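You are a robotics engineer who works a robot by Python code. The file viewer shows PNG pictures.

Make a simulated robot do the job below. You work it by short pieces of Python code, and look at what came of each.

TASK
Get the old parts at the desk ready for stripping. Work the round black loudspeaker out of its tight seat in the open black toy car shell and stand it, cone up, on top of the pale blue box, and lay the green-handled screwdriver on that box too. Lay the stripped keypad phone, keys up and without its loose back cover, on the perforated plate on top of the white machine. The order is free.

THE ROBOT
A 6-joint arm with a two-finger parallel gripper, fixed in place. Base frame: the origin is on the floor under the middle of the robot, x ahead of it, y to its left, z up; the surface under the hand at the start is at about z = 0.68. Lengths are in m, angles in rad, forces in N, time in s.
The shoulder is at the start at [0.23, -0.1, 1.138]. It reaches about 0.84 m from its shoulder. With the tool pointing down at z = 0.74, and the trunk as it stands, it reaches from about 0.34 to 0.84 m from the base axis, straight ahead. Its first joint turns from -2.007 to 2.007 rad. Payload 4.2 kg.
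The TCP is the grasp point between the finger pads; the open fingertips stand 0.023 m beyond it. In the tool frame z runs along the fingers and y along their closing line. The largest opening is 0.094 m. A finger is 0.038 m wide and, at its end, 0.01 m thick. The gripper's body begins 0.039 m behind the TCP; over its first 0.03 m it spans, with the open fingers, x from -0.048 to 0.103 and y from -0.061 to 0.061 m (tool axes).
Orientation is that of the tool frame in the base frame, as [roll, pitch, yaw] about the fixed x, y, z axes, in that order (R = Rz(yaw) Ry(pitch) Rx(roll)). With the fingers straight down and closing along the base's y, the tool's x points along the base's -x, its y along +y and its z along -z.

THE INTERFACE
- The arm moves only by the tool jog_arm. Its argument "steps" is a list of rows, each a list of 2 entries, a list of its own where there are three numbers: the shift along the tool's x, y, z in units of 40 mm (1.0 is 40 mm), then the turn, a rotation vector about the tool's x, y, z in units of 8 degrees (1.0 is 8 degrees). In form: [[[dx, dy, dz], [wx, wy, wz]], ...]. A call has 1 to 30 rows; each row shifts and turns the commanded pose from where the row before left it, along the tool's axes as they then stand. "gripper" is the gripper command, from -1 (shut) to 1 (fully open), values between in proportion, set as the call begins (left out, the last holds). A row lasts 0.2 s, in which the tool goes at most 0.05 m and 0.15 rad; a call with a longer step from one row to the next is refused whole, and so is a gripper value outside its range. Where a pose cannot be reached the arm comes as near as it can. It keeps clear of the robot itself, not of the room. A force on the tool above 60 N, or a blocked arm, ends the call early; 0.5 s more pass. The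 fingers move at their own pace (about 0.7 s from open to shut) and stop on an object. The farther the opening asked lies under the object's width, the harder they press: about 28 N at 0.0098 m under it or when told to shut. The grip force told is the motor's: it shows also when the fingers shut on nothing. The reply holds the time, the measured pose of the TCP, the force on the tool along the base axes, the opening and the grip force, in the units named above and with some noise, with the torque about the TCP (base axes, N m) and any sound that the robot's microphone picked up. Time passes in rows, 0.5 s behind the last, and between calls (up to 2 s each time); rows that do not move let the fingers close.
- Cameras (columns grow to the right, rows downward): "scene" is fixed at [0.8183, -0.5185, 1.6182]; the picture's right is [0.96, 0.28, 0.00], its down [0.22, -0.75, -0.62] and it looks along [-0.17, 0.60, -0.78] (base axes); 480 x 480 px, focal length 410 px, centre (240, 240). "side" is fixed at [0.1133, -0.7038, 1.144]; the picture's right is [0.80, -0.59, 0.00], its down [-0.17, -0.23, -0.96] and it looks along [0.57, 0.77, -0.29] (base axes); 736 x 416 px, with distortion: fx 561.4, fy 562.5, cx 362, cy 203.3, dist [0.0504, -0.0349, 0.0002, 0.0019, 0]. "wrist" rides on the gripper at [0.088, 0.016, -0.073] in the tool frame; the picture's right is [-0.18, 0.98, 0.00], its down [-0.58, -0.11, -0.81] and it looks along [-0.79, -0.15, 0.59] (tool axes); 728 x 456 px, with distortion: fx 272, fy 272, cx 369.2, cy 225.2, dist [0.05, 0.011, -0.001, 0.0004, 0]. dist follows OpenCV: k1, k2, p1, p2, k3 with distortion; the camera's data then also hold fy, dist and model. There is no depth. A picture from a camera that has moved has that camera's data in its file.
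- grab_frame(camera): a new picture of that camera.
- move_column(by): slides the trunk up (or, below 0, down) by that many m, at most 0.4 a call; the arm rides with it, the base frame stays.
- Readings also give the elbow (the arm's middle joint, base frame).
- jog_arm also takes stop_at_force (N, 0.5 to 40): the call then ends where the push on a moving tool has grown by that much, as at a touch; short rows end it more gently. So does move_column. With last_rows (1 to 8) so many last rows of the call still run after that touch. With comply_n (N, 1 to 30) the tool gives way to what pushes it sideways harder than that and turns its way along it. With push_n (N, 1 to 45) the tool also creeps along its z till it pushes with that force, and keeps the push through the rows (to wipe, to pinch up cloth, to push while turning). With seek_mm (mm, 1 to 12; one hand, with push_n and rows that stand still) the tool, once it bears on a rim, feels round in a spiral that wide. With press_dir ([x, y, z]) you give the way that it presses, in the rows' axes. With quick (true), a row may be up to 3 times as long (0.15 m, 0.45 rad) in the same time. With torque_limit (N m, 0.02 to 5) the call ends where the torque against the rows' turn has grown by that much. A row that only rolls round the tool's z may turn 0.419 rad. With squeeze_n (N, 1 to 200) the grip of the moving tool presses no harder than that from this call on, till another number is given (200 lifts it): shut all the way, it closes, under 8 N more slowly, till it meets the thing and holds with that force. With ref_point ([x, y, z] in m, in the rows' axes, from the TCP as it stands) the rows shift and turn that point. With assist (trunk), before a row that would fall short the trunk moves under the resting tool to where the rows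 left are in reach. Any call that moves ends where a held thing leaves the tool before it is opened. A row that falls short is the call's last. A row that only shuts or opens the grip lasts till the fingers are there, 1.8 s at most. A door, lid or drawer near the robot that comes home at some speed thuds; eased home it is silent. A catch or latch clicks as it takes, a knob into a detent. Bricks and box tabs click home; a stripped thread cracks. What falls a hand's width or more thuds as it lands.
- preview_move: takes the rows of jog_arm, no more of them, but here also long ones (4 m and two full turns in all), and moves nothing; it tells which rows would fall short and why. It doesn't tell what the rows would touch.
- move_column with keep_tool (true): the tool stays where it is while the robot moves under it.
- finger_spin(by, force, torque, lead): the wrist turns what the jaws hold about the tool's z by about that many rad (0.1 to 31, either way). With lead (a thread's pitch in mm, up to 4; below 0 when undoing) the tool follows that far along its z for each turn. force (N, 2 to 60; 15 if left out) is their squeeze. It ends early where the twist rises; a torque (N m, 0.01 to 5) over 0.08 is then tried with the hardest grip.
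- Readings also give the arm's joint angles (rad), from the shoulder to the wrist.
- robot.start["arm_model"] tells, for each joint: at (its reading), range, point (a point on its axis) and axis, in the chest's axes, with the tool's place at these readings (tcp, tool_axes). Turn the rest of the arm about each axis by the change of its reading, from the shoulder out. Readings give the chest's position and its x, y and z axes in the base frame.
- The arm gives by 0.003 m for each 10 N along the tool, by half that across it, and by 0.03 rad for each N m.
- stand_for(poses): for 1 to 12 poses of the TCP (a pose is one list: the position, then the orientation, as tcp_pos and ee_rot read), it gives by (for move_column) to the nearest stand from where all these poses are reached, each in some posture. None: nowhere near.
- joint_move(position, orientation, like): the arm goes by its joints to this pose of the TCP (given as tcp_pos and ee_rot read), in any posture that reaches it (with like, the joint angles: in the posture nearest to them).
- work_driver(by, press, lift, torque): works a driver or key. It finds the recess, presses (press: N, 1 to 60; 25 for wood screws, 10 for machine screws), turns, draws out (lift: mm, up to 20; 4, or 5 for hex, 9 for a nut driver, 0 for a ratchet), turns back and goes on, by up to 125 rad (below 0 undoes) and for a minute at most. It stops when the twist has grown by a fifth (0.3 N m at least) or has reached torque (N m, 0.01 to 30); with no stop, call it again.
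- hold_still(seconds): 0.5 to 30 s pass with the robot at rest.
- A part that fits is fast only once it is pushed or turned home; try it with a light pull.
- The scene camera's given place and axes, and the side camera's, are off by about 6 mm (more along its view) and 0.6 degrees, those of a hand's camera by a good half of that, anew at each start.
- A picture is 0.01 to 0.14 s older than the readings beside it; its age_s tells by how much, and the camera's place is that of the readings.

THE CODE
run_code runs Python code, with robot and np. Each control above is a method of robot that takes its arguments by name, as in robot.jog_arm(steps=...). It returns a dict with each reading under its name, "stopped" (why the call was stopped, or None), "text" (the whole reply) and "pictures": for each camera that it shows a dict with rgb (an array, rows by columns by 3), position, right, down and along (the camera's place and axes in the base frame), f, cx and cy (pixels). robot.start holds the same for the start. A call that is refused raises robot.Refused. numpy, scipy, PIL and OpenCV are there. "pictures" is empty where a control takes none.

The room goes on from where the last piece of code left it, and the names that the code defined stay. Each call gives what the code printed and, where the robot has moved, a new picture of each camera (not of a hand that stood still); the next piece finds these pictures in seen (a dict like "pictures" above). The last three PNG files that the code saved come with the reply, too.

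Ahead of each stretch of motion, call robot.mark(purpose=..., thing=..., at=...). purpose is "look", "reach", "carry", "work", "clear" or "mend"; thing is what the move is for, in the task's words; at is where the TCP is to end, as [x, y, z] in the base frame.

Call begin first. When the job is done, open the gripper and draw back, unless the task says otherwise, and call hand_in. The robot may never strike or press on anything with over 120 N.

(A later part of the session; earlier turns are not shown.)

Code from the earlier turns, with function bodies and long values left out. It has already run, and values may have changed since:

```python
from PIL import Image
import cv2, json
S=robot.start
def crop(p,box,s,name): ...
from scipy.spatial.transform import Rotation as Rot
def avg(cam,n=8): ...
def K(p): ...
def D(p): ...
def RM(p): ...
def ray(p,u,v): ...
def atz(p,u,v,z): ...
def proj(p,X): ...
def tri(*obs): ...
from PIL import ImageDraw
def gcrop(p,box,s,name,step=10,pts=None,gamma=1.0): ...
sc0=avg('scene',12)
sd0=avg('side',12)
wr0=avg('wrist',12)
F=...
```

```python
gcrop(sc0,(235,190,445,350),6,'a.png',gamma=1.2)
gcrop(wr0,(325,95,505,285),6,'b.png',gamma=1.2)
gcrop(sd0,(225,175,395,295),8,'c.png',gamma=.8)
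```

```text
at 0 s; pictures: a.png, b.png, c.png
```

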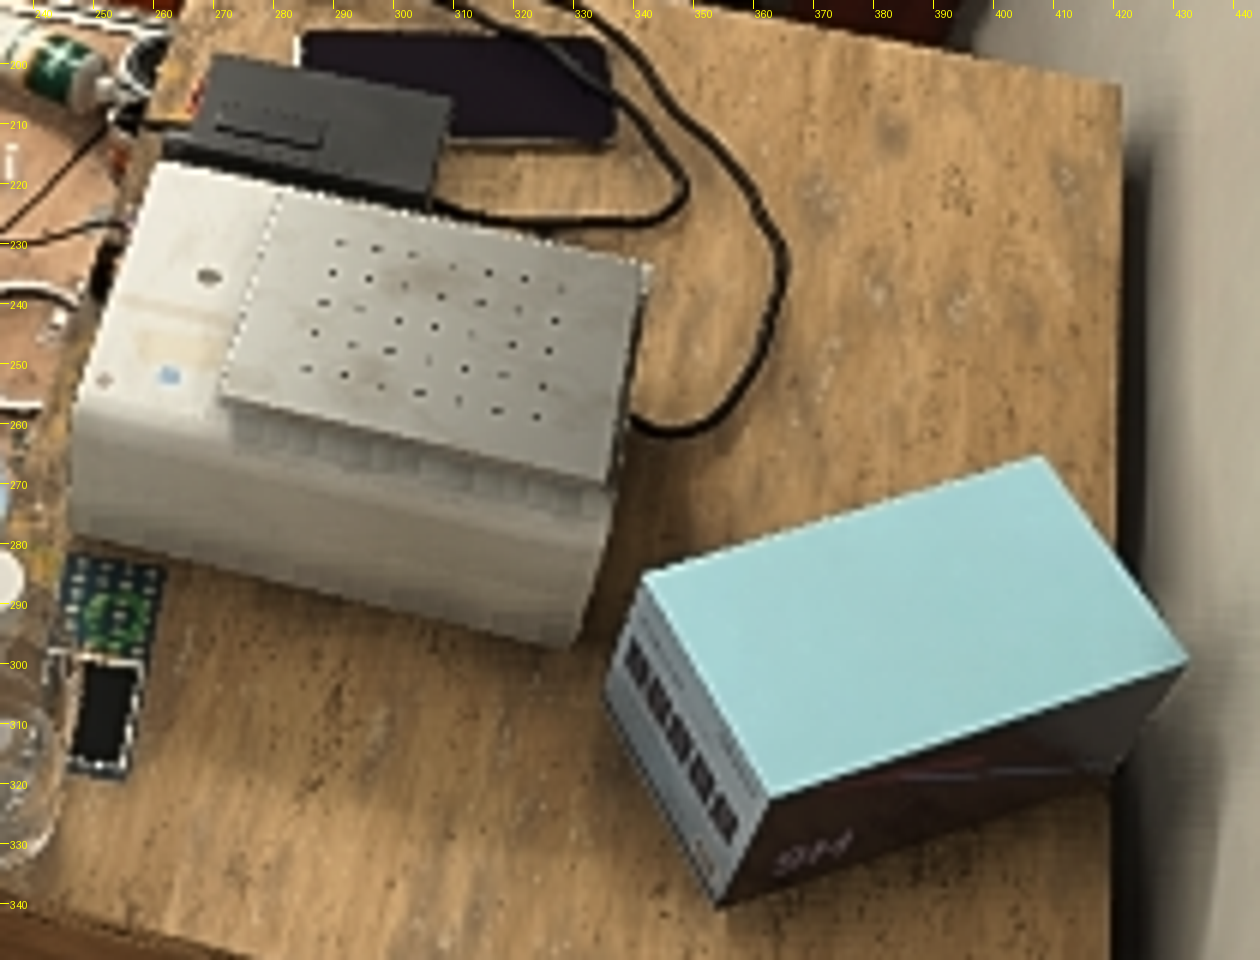

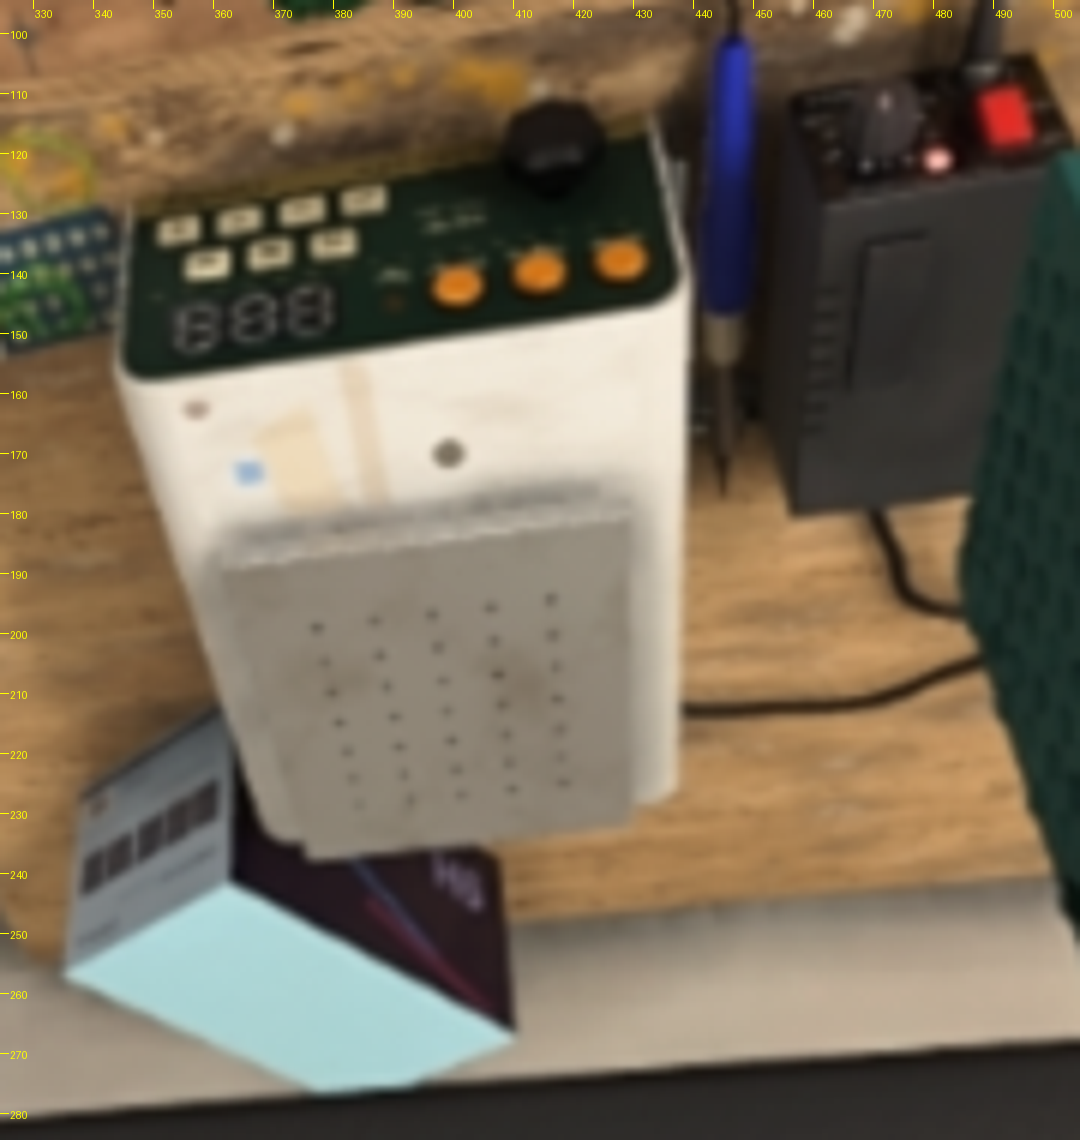

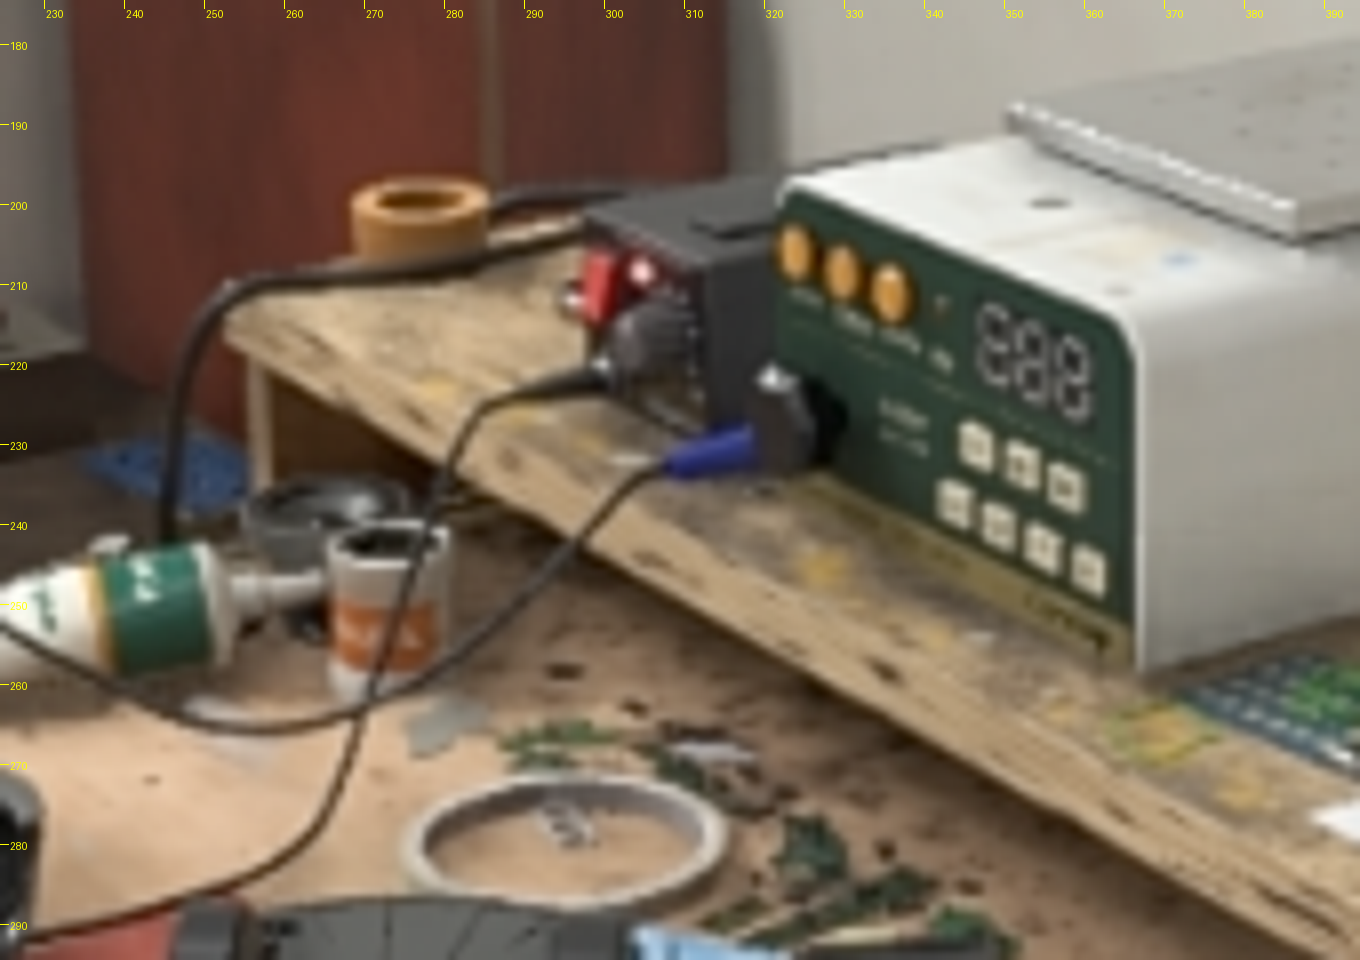

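```python
from scipy.optimize import least_squares
PICS={'sc':sc0,'sd':sd0,'w0':wr0}
OBS={k:{'sc':a,'sd':b,'w0':c} for k,(a,b,c) in F.items() if k not in('pcbc','pinkC')}
OBS.update({
'boxA':{'sc':(341.3,285.2),'sd':(465.2,193.2),'w0':(362.5,241.3)},
'boxB':{'sc':(362.7,322.5),'sd':(516.5,197.6),'w0':(335,257)},
'boxC':{'sc':(432.3,299.2),'sd':(522.3,176.7)},
'boxD':{'sc':(408,265.3),'sd':(477,173.3),'w0':(410.5,267.3)},
'boxB0':{'sc':(354.3,341),'sd':(513,243.3)},
'mdot':{'sc':(269.3,235.4),'sd':(355.7,199.8),'w0':(399.3,170)},
'mblue':{'sc':(262.7,252),'sd':(372,206.9),'w0':(366,173.2)},
'mbrown':{'sc':(251.8,252.7),'sd':(364.3,210.7),'w0':(357.2,162.7)},
'plA':{'sc':(271,255),'sd':(386.2,200.7),'w0':(361,189.3)},
'plB':{'sc':(335.2,270),'sd':(445.7,188),'w0':(375.5,237.8)},
'plC':{'sc':(341.6,233.3),'sd':(408.5,176.6),'w0':(429.8,231.7)},
'plD':{'sc':(281.3,221),'sd':(350.7,187.6),'w0':(429.7,180)},
'cap':{'sc':(232,285.9),'sd':(424.6,181.9)},
'tape':{'sc':(287.1,177.2),'sd':(277.1,199.5),'w0':(594.5,104.3)},
})
def corr(p,x):
    q=dict(p);R=RM(p); 
    q['position']=np.array(p['position'])+R.T@x[:3]
    R2=Rot.from_rotvec(x[3:6]).as_matrix()@R
    q['right'],q['down'],q['along']=R2
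    return q
CX={'sc':np.zeros(6),'sd':np.zeros(6),'w':np.zeros(6)}
def kind(n): return 'w' if n[0]=='w' else n[:2]
def BA(verbose=True):
    names=[k for k in OBS if len(OBS[k])>1]; ws=[n for n in PICS if n[0]=='w']
    X0=np.array([tri(*[(PICS[c],*uv) for c,uv in OBS[k].items()])[0] for k in names])
    nc=18+6*len(ws)
    def cams(x):
        cx={'sc':x[:6],'sd':x[6:12],'w':x[12:18]}
        return {n:corr(p,cx[kind(n)]+(x[18+6*ws.index(n):24+6*ws.index(n)] if n in ws else 0)) for n,p in PICS.items()},cx
    def f(x):
        C,cx=cams(x);X=x[nc:].reshape(-1,3);r=[]
        for c in C:
            ii=[i for i,k in enumerate(names) if c in OBS[k]]
            if ii: r.append(((proj(C[c],X[ii])-np.array([OBS[names[i]][c] for i in ii]))/(0.5 if c[0]!='w' or c=='w0' else 0.9)).ravel())
        s=np.array([.004,.004,.007,.007,.007,.007])
        r+= [x[:6]/s,x[6:12]/s,x[12:18]/(s*.55),x[18:nc]/np.tile([.0004]*3+[.0012]*3,len(ws))]
        return np.concatenate(r)
    s=least_squares(f,np.r_[np.zeros(nc),X0.ravel()],loss='soft_l1',f_scale=2,x_scale=.005)
    C,cx=cams(s.x);CX.update(cx);P=dict(zip(names,s.x[nc:].reshape(-1,3)))
    if verbose:
        for k in cx: print(k,cx[k].round(4))
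        for k in names: print(k,P[k].round(4),{c:round(float(np.linalg.norm(proj(C[c],P[k])[0]-uv)),1) for c,uv in OBS[k].items()})
    return C,P
C,P=BA()
print('spk',tri((C['sc'],161.7,233.8),(C['sd'],188.5,305)))
```

```text
sc [-0.0009 -0.0012 -0.0034 -0.0085  0.0011  0.0013]
sd [-0.0005 -0.0002  0.0006  0.0003 -0.0019  0.0022]
w [-0.0001 -0.0002  0.0019 -0.0008 -0.0001  0.001 ]
dot1 [0.584  0.0236 0.7067] {'sc': 0.0, 'sd': 0.2, 'w0': 0.1}
dot2 [0.5907 0.0365 0.7065] {'sc': 0.3, 'sd': 0.2, 'w0': 0.0}
dot3 [0.5993 0.0438 0.7069] {'sc': 0.2, 'sd': 0.1, 'w0': 0.1}
dot4 [0.5942 0.0157 0.7084] {'sc': 0.3, 'sd': 0.0, 'w0': 0.2}
red [0.5999 0.0285 0.7074] {'sc': 0.2, 'sd': 0.3, 'w0': 0.2}
keyBL [ 0.5417 -0.0169  0.706 ] {'sc': 0.1, 'sd': 0.0, 'w0': 0.0}
keyBR [ 0.5709 -0.0402  0.7077] {'sc': 0.2, 'sd': 0.1, 'w0': 0.1}
keyTL [0.5693 0.0188 0.7066] {'sc': 0.2, 'sd': 0.4, 'w0': 0.3}
keyTR [ 0.5986 -0.0039  0.7087] {'sc': 0.3, 'sd': 0.1, 'w0': 0.1}
sdcap [ 0.5729 -0.0723  0.6871] {'sc': 0.6, 'sd': 0.3, 'w0': 0.1}
sdband [ 0.5545 -0.068   0.6876] {'sc': 0.8, 'sd': 0.1, 'w0': 0.3}
speck [ 0.5308 -0.0831  0.6799] {'sc': 0.4, 'sd': 0.1, 'w0': 0.2}
boxA [0.8965 0.0184 0.8524] {'sc': 0.1, 'sd': 0.1, 'w0': 0.1}
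boxB [ 0.9508 -0.0606  0.8527] {'sc': 0.3, 'sd': 0.2, 'w0': 0.2}
boxC [1.0901 0.0366 0.8532] {'sc': 0.0, 'sd': 0.0}
boxD [1.0365 0.115  0.8531] {'sc': 0.2, 'sd': 0.3, 'w0': 0.2}
boxB0 [ 0.9531 -0.0589  0.7608] {'sc': 0.1, 'sd': 0.1}
mdot [0.7082 0.1182 0.8477] {'sc': 0.1, 'sd': 0.1, 'w0': 0.2}
mblue [0.7052 0.0641 0.8476] {'sc': 0.1, 'sd': 0.2, 'w0': 0.2}
mbrown [0.681  0.0549 0.8474] {'sc': 0.0, 'sd': 0.1, 'w0': 0.1}
plA [0.7278 0.0514 0.8591] {'sc': 0.2, 'sd': 0.3, 'w0': 0.2}
plB [0.877  0.051  0.8591] {'sc': 0.1, 'sd': 0.3, 'w0': 0.2}
plC [0.8777 0.1635 0.8587] {'sc': 0.3, 'sd': 0.4, 'w0': 0.4}
plD [0.7286 0.1641 0.8583] {'sc': 0.4, 'sd': 0.3, 'w0': 0.3}
cap [ 0.6796 -0.0989  0.9322] {'sc': 0.1, 'sd': 0.1}
tape [0.6975 0.4124 0.7811] {'sc': 0.4, 'sd': 0.0, 'w0': 0.2}
spk (array([0.3884, 0.149 , 0.7136]), [0.0008, 0.0008])
at 0 s; pictures: none, as the robot has not moved
```

```python
def ortho(p,x0,x1,y0,y1,z,res,name=None,gamma=.7,grid=0.02):
    xs=np.arange(x0,x1,res);ys=np.arange(y1,y0,-res)
    X,Y=np.meshgrid(xs,ys);pts=np.c_[X.ravel(),Y.ravel(),np.full(X.size,z)]
    uv=proj(p,pts).reshape(*X.shape,2).astype(np.float32)
    a=cv2.remap((255*(p['rgb']/255.)**gamma).astype(np.uint8),uv[...,0],uv[...,1],cv2.INTER_CUBIC)
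    im=Image.fromarray(a);d=ImageDraw.Draw(im)
    gx=np.arange(np.ceil(x0/grid)*grid,x1,grid);gy=np.arange(np.ceil(y0/grid)*grid,y1,grid)
    for x in gx:
        d.text(((x-x0)/res-10,2),'%.2f'%x,fill=(255,255,0))
        for y in gy:
            u,v=(x-x0)/res,(y1-y)/res; d.line([(u-3,v),(u+3,v)],fill=(0,255,255)); d.line([(u,v-3),(u,v+3)],fill=(0,255,255))
    for y in gy: d.text((2,(y1-y)/res-5),'%.2f'%y,fill=(255,255,0))
    if name: im.save(name)
    return im
ortho(C['sc'],.26,.52,.03,.28,.714,.00025,'a.png')
for n,a,b in [('post1',(122.3,234.2),(139,314.3)),('post2',(139.5,232.3),(148,323)),('post3',(184.3,209.7),(186,275.5)),('post4',(193.5,224),(220.5,277.5)),
 ('wallL0',(138,222.3),(136,307.5)),('wallL1',(165,212),(163,285.8)),('wallR0',(150.5,246.5),(197.8,311)),('wallR1',(179.5,233.3),(219.5,288.5)),('bumpL',(121.7,228),(121,323)),('bumpR',(134,252.5),(185,326))]:
    print(n,tri((C['sc'],*a),(C['sd'],*b)))
gcrop(sd0,(160,280,230,335),18,'b.png',gamma=.5)
gcrop(sd0,(195,0,290,90),10,'c.png',gamma=.8)
def ori(az,lean,flip=True,roll=0):
    # fingers lean toward azimuth az (deg); flip: camera on the upper/far side
    a=np.radians(az);l=np.radians(lean);h=np.array([np.cos(a),np.sin(a),0]);up=np.array([0,0,1.])
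    z=h*np.sin(l)-up*np.cos(l);x=(h*np.cos(l)+up*np.sin(l))*(1 if flip else -1)
    return np.c_[x,np.cross(z,x),z]@Rot.from_euler('z',roll,degrees=True).as_matrix()
def eul(R): return Rot.from_matrix(R).as_euler('xyz').tolist()
for pos in ([.95,.005,.885],[.98,.02,.885],[1.0,.04,.885]):
  for lean in (20,25,30,35,40,45):
    out=[]
    for az,fl in ((8,False),(8,True),(20,True),(35,True),(-10,True)):
        r=robot.stand_for(poses=[pos+eul(ori(az,lean,fl))]); out.append(r.get('by'))
    print(pos,lean,out)
print(r)
```

```text
post1 (array([0.2983, 0.0935, 0.7476]), [0.0021, 0.0021])
post2 (array([0.3202, 0.1418, 0.7061]), [0.0007, 0.0007])
post3 (array([0.4209, 0.2491, 0.7224]), [0.0006, 0.0006])
post4 (array([0.4674, 0.2027, 0.7227]), [0.0006, 0.0006])
wallL0 (array([0.3104, 0.1612, 0.7274]), [0.0017, 0.0017])
wallL1 (array([0.3707, 0.2208, 0.7265]), [0.0006, 0.0006])
wallR0 (array([0.383 , 0.0874, 0.7293]), [0.0019, 0.0019])
wallR1 (array([0.444 , 0.1535, 0.7271]), [0.0007, 0.0007])
bumpL (array([0.2772, 0.1254, 0.7282]), [0.0005, 0.0005])
bumpR (array([0.3497, 0.0538, 0.7301]), [0.0006, 0.0006])
[0.95, 0.005, 0.885] 20 [None, None, None, None, None]
[0.95, 0.005, 0.885] 25 [None, None, None, None, None]
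[0.95, 0.005, 0.885] 30 [None, None, None, None, None]
[0.95, 0.005, 0.885] 35 [-0.1, None, -0.1, None, None]
[0.95, 0.005, 0.885] 40 [-0.1, None, -0.1, -0.1, -0.1]
[0.95, 0.005, 0.885] 45 [-0.1, None, -0.1, -0.1, -0.1]
[0.98, 0.02, 0.885] 20 [None, None, None, None, None]
[0.98, 0.02, 0.885] 25 [None, None, None, None, None]
[0.98, 0.02, 0.885] 30 [None, None, None, None, None]
[0.98, 0.02, 0.885] 35 [None, None, None, None, None]
[0.98, 0.02, 0.885] 40 [None, None, None, None, None]
[0.98, 0.02, 0.885] 45 [None, None, None, None, None]
[1.0, 0.04, 0.885] 20 [None, None, None, None, None]
[1.0, 0.04, 0.885] 25 [None, None, None, None, None]
[1.0, 0.04, 0.885] 30 [None, None, None, None, None]
[1.0, 0.04, 0.885] 35 [None, None, None, None, None]
[1.0, 0.04, 0.885] 40 [None, None, None, None, None]
[1.0, 0.04, 0.885] 45 [None, None, None, None, None]
{'stopped': None, 'text': 'by: None', 'by': None, 'pictures': {}}
at 0 s; pictures: scene, wrist, side, a.png, b.png, c.png
```

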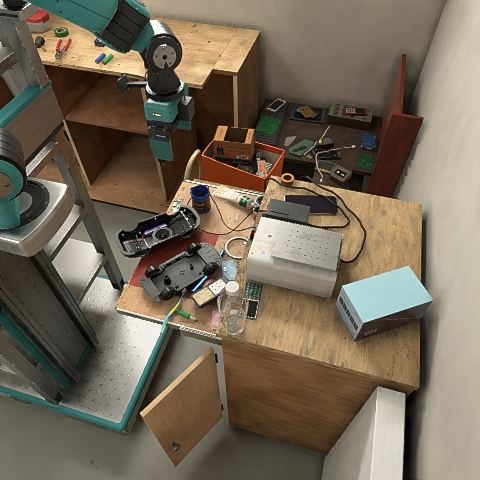

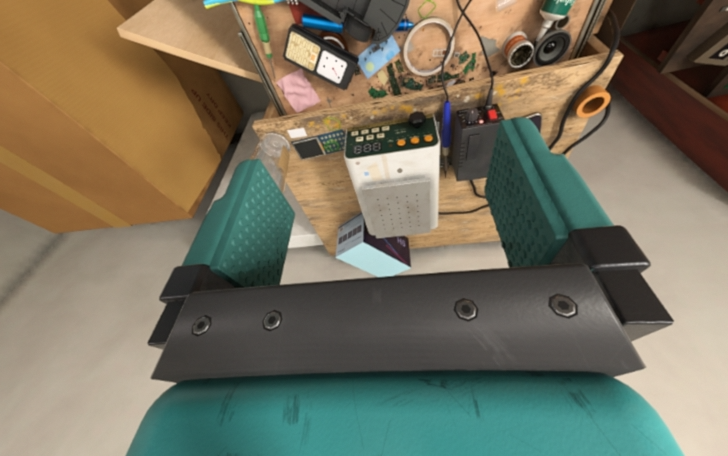

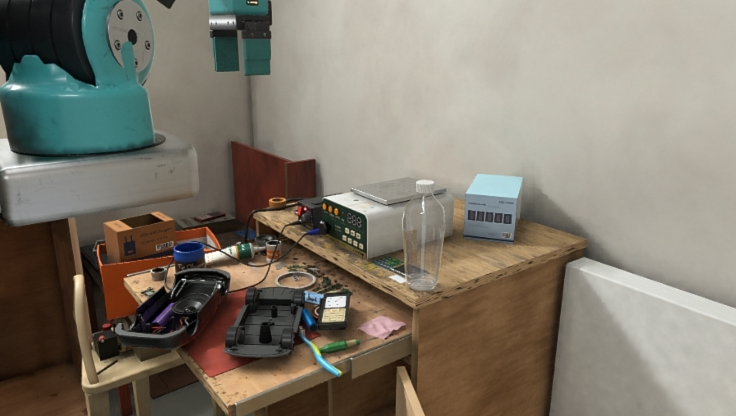

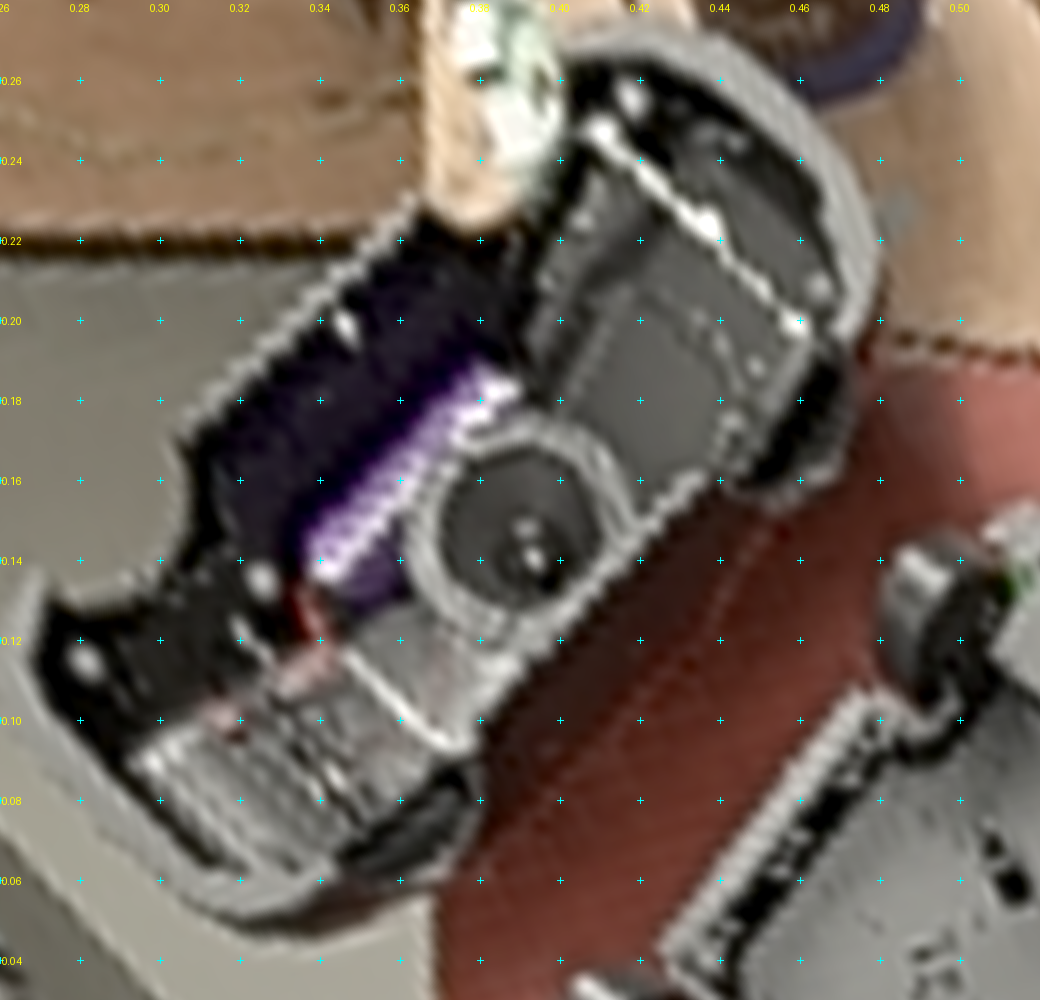

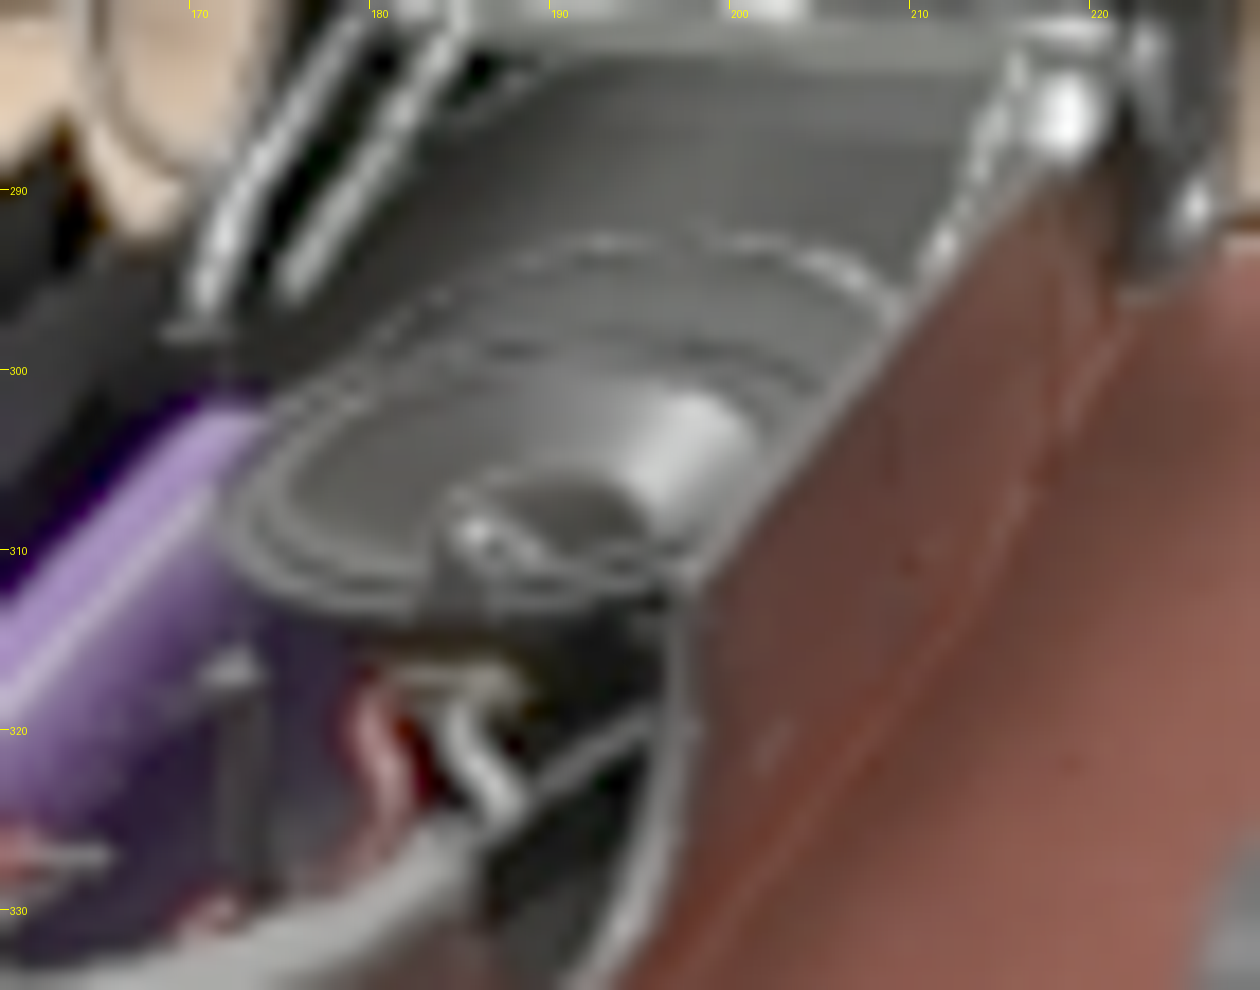

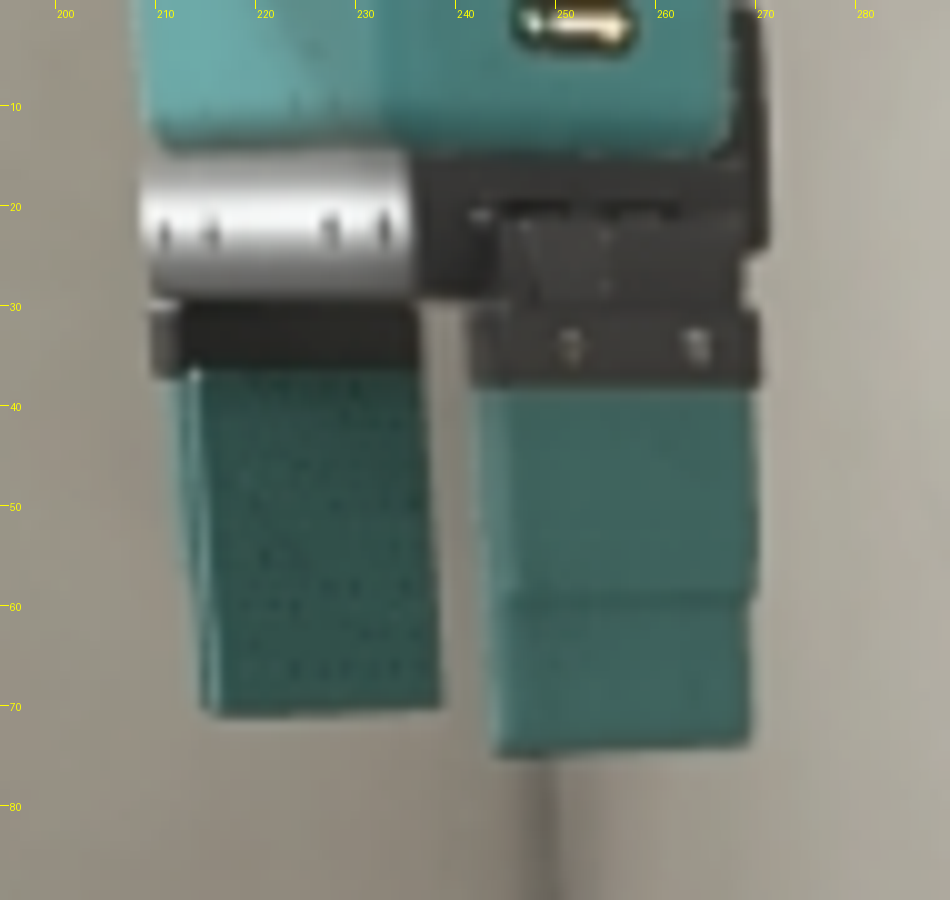

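```python
RIM={'sc':[(151.5,235),(163,226.7),(171.6,232.5),(155,240.3),(154.5,229.7),(169,228.3)],
'sd':[(171.6,308.5),(175,302.8),(180,298),(185,295),(193,292.7),(201,292.6),(206,294.2),(209,296.3),(178,312.9),(188,313.3),(195,311.5)]}
def fitcircle(RIM,C,x0=[.39,.149,.714,0,0,.028]):
    def f(x):
        c=x[:3];n=np.array([x[3],x[4],1]);n/=np.linalg.norm(n);r=[]
        for k,pts in RIM.items():
            e1=np.cross(n,[0,1,0]);e1/=np.linalg.norm(e1);e2=np.cross(n,e1)
            t=np.linspace(0,2*np.pi,721)[:,None];uv=proj(C[k],c+x[5]*(np.cos(t)*e1+np.sin(t)*e2))
            for q in pts:
                i=min(np.argmin(np.linalg.norm(uv-q,axis=1)),719);d=uv[i+1]-uv[i];d/=np.linalg.norm(d);w=q-uv[i];r.append(d[0]*w[1]-d[1]*w[0])
        return np.array(r)
    s=least_squares(f,x0,x_scale=[.001,.001,.001,.05,.05,.001]);x=s.x;n=np.array([x[3],x[4],1]);n/=np.linalg.norm(n)
    print('c',x[:3].round(4),'n',n.round(3),'tilt',np.degrees(np.arccos(n[2])).round(1),'az',np.degrees(np.arctan2(n[1],n[0])).round(1),'r',x[5].round(4),'rms',np.sqrt(np.mean(s.fun**2)).round(2))
    return x[:3],n,x[5]
sc_,sn_,sr_=fitcircle(RIM,C)
AM=S['arm_model'];q0=np.array(AM['at']);RG=np.array(AM['range'])
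def fk(q,cz=1.1375,full=False):
    R=np.eye(3);t=np.zeros(3);pts=[]
    for i in range(7):
        p=np.array(AM['point'][i]);a=np.array(AM['axis'][i],float)
        pts.append(R@p+t)
        if np.linalg.norm(a)>0:
            Ri=Rot.from_rotvec(a/np.linalg.norm(a)*(q[i]-q0[i])).as_matrix()
            t=t+R@(p-Ri@p);R=R@Ri
    o=np.array([.2305,0,cz])
    pos=R@np.array(AM['tcp'])+t+o;Rt=R@np.array(AM['tool_axes']).T
    return (pos,Rt,np.array(pts)+o) if full else (pos,Rt)
ix=[0,1,3,4,5,6]
def ik(pos,R,cz=1.1375,seed=None):
    def f(x):
        q=np.zeros(7);q[ix]=x;p,r=fk(q,cz)
        return np.r_[p-pos,0.2*Rot.from_matrix(r@R.T).as_rotvec()]
    x=np.clip(np.array(q0 if seed is None else seed,float)[ix],RG[ix,0]+1e-4,RG[ix,1]-1e-4)
    s=least_squares(f,x,bounds=(RG[ix,0],RG[ix,1]));q=np.zeros(7);q[ix]=s.x
    return q.round(3),round(float(np.linalg.norm(s.fun)),4)
def row(p0,R0,p1,R1):
    return [((R0.T@(np.array(p1)-p0))/.04).tolist(),(Rot.from_matrix(R0.T@R1).as_rotvec()/np.radians(8)).tolist()]
p0=np.array(S['tcp_pos']);R0=Rot.from_euler('xyz',S['ee_rot']).as_matrix()
for d in (.62,.63,.64,.65,.66,.67):
    R=ori(8,35,False);a=np.radians(8);pos=np.array([.2305+d*np.cos(a),-.1+d*np.sin(a),1.1375])+R[:,2]*.177
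    print(d,pos.round(3),ik(pos,R),robot.preview_move(steps=[row(p0,R0,pos,R)])['text'],robot.stand_for(poses=[pos.tolist()+eul(R)])['text'])
```

```text
c [0.3905 0.1441 0.7195] n [-0.176 -0.037  0.984] tilt 10.4 az -168.0 r 0.0298 rms 0.45
0.62 [0.945 0.    0.993] (array([-0.14 ,  1.123,  0.   ,  0.955, -0.   ,  0.453,  0.   ]), 0.0) every row is in reach by: 0.0
0.63 [0.955 0.002 0.993] (array([-0.14 ,  1.165,  0.   ,  0.865, -0.   ,  0.501,  0.   ]), 0.0) every row is in reach by: 0.0
0.64 [0.965 0.003 0.993] (array([-0.14 ,  1.213,  0.   ,  0.761, -0.   ,  0.556,  0.   ]), 0.0) every row is in reach by: None
0.65 [0.975 0.005 0.993] (array([-0.14 ,  1.274,  0.   ,  0.633, -0.   ,  0.624,  0.   ]), 0.0) every row is in reach by: None
0.66 [0.985 0.006 0.993] (array([-0.14 ,  1.364,  0.   ,  0.441, -0.   ,  0.726,  0.   ]), 0.0) every row is in reach by: None
0.67 [0.995 0.007 0.993] (array([-0.14 ,  1.469,  0.   ,  0.221, -0.   ,  0.826,  0.   ]), 0.0049) would fall short: row 1 (row 1: the arm is stretched; short by 0.007 m and 0.0 rad; no clear posture reaches the last pose from here; it does with the tool turned by [0.07, -0.524, 0.0] rad about the base axes; with assist the robot looks for a place from which the rows are in reach) by: None
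at 0 s; pictures: scene, wrist, side
```

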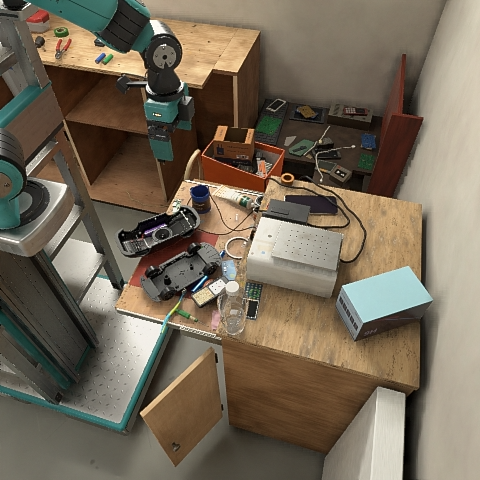

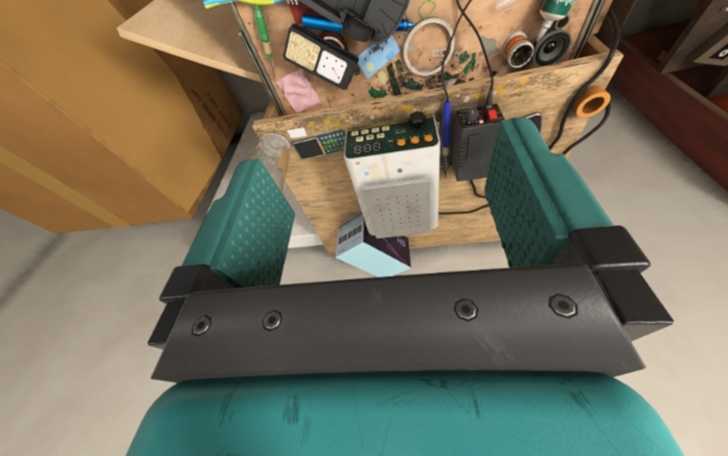

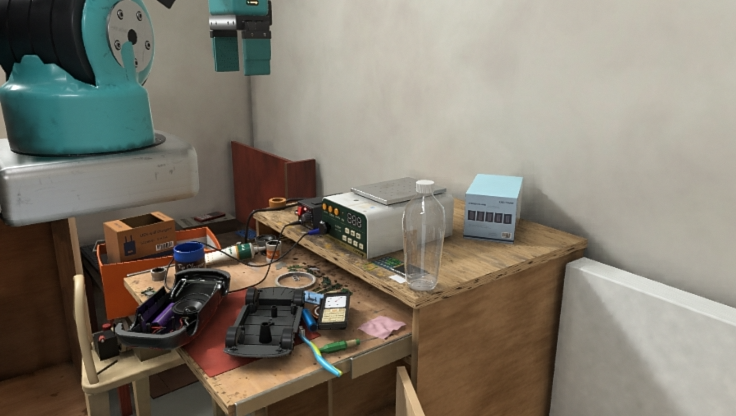

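```python
a=ortho(C['sc'],.44,.68,-.15,.10,.70,.0003);b=ortho(C['w0'],.44,.68,-.15,.10,.70,.0003)
im=Image.new('RGB',(a.width*2,a.height));im.paste(a,(0,0));im.paste(b,(a.width,0));im.save('a.png')
tp=np.array([[0,0,0],[.088,.016,-.073],[.103,.016,-.039],[.103,.016,-.069],[-.048,0,-.039],[-.048,0,-.069],[.019,.047,.023],[-.019,.047,.023],[.019,-.047,.023],[-.019,-.047,.023],[.019,-.057,.023],[-.019,-.057,.023]])
gcrop(sc0,(105,50,215,170),9,'b.png',pts=proj(C['sc'],p0+tp@R0.T),gamma=.6)
gcrop(sd0,(130,0,300,90),8,'c.png',pts=proj(C['sd'],p0+tp@R0.T),gamma=.7)
for n,a,b in [('brush end',(162.3,332),(340,374)),('brush mid',(174.5,307.5),(315.5,349.5)),('brush neck',(179.5,301),(309.5,341.5)),('brush head',(183.7,290.5),(301.5,330)),('sd tip',(206.5,325.3),(376.5,337.6))]:
    print(n,tri((C['sc'],*a),(C['sd'],*b)))
```

```text
brush end (array([ 0.5028, -0.1267,  0.6852]), [0.0003, 0.0003])
brush mid (array([ 0.5069, -0.0548,  0.6876]), [0.0004, 0.0004])
brush neck (array([ 0.5114, -0.0321,  0.688 ]), [0.0009, 0.0009])
brush head (array([ 0.5133, -0.0036,  0.6949]), [0.0, 0.0])
sd tip (array([ 0.6035, -0.0804,  0.6871]), [0.0011, 0.0011])
at 0 s; pictures: a.png, b.png, c.png
```

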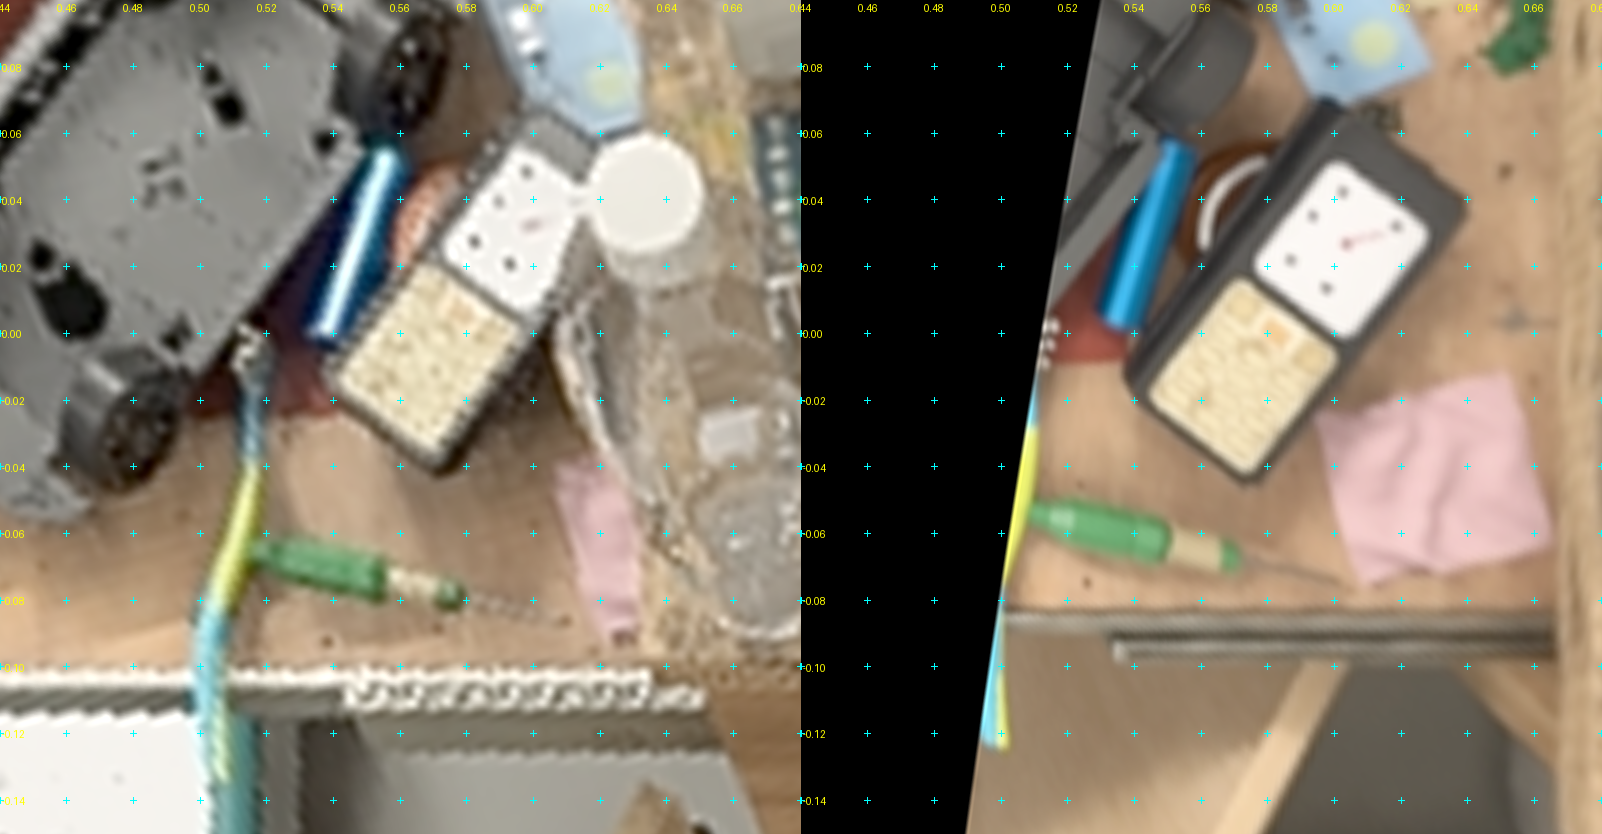

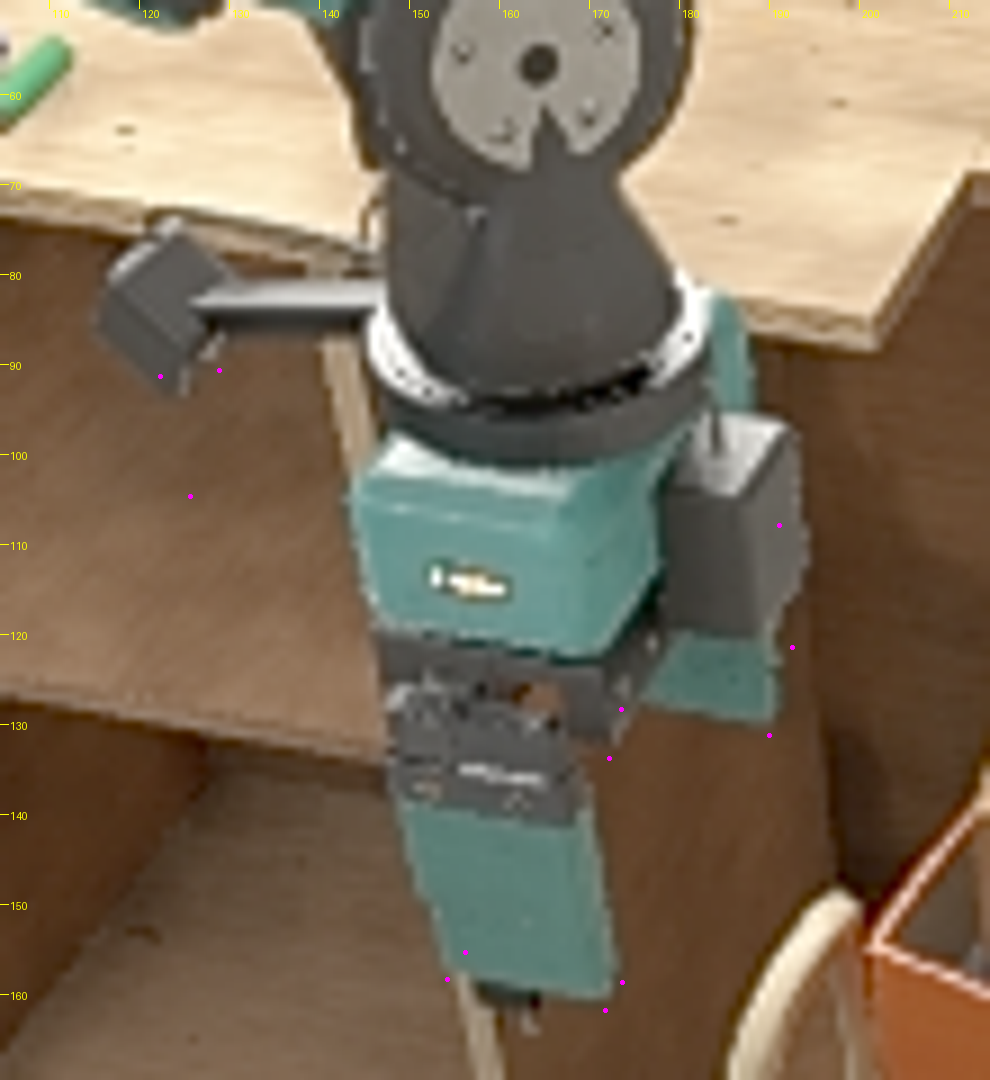

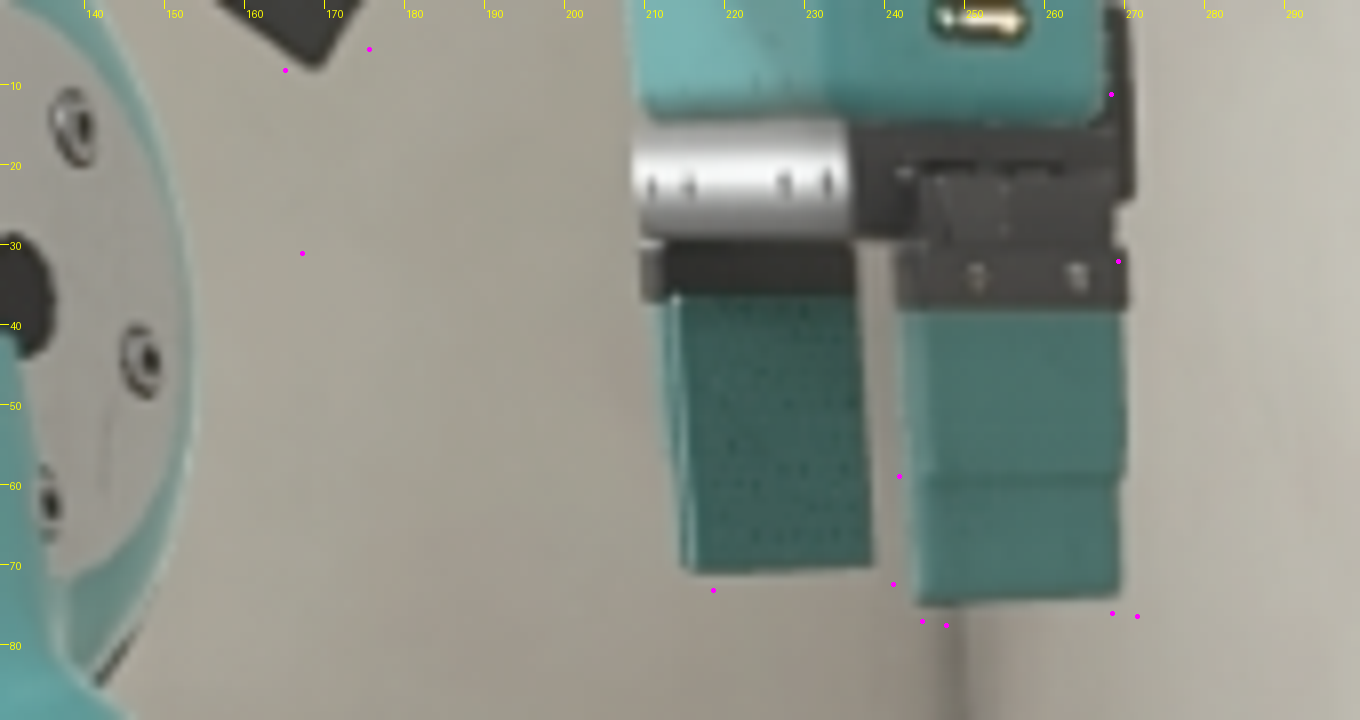

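```python
tp=np.array([[sx*.019,sy*.047,z] for sx in(1,-1) for sy in(1,-1) for z in(.023,.020,0)])
gcrop(wr0,(180,95,620,300),3,'a.png',pts=proj(C['w0'],p0+tp@R0.T),gamma=.7,step=20)
print(proj(C['w0'],p0+tp@R0.T).round(1).tolist());print(proj(wr0,p0+tp@R0.T).round(1).tolist())
gcrop(sd0,(305,285,360,340),20,'b.png',gamma=.45)
gcrop(sd0,(215,275,325,365),11,'c.png',gamma=.5)
from scipy.spatial.transform import Slerp
from scipy.ndimage import gaussian_filter1d
ST={'r':S}
def cur():
    r=ST['r'];return np.array(r['tcp_pos']),Rot.from_euler('xyz',r['ee_rot']).as_matrix()
def plan(wps,v=.04,w=.12,blend=.03,start=None):
    p,R=start or cur();Ps=[p]+[np.array(a,float) for a,b in wps];Rs=[R]+[b for a,b in wps]
    L=[max(np.linalg.norm(Ps[i+1]-Ps[i])/v,Rot.from_matrix(Rs[i].T@Rs[i+1]).magnitude()/w,1e-3) for i in range(len(wps))]
    T=np.r_[0,np.cumsum(L)];t=np.linspace(0,T[-1],600)
    X=np.array([np.interp(t,T,np.array(Ps)[:,k]) for k in range(3)]).T
    Q=Slerp(T,Rot.from_matrix(np.array(Rs)))(np.clip(t,0,T[-1])).as_quat()
    for i in range(1,len(Q)):
        if Q[i]@Q[i-1]<0:Q[i]*=-1
    Y=np.c_[X,Q]
    if len(wps)>1 and blend>0:
        sg=min(blend/v/T[-1]*600/1.5,100);Z=np.r_[2*Y[0]-Y[:0:-1],Y,2*Y[-1]-Y[-2::-1]]
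        Y=gaussian_filter1d(Z,sg,axis=0)[599:1199]
    n=int(np.ceil(T[-1]))+2
    sp=np.minimum(1,np.minimum(np.arange(1,n+1),np.arange(n,0,-1))/3.);s=np.cumsum(sp)/sp.sum()*599
    Y=np.array([np.interp(s,np.arange(600),Y[:,k]) for k in range(7)]).T
    poses=[(y[:3],Rot.from_quat(y[3:]).as_matrix()) for y in Y];rows=[]
    for a,b in poses: rows.append(row(p,R,a,b));p,R=a,b
    return rows,poses
def show(r):
    print({k:r.get(k) for k in('time','stopped','tcp_pos','ee_rot','force','wrist_torque','finger_gap','grasp_force','joint angles','chest position')})
    ex=[l for l in r['text'].split('\n') if l.split(':')[0] not in('time','tcp_pos','ee_rot','force','wrist_torque','finger_gap','grasp_force','joint angles','elbow','trunk travel left (down, up)','chest position','chest axes')]
    if ex: print(ex)
def G(gap): return float(np.clip(gap/.094*2-1,-1,1))
def go(wps,v=.04,w=.12,blend=.03,**kw):
    rows,_=plan(wps,v,w,blend);assert len(rows)<=30,len(rows)
    r=robot.jog_arm(steps=rows,**kw);ST['r']=r;show(r)
    p,R=cur();print('err',(p-wps[-1][0]).round(4),np.degrees(Rot.from_matrix(R@wps[-1][1].T).as_rotvec()).round(2));return r
def still(n=2,**kw):
    r=robot.jog_arm(steps=[[[0,0,0],[0,0,0]]]*n,**kw);ST['r']=r;show(r);return r
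def prev(wps,**k):
    rows,poses=plan(wps,**k);print(len(rows),robot.preview_move(steps=rows)['text']);return poses
prev([([.53,.045,.82],ori(45,0,False))]);
```

```text
[[486.3, 122.6], [488.3, 127.4], [503.3, 163.7], [258.1, 158.4], [256.4, 163.1], [243.6, 198.2], [473.6, 191.2], [475.0, 195.7], [485.2, 229.3], [294.0, 212.8], [293.1, 217.2], [286.2, 249.0]]
[[484.0, 123.6], [485.8, 128.3], [500.2, 164.1], [259.7, 158.9], [258.1, 163.6], [245.7, 198.1], [472.0, 190.9], [473.3, 195.4], [483.3, 228.5], [294.9, 212.5], [294.0, 216.8], [287.4, 248.1]]
10 every row is in reach
at 0 s; pictures: scene, wrist, side, a.png, b.png, c.png
```

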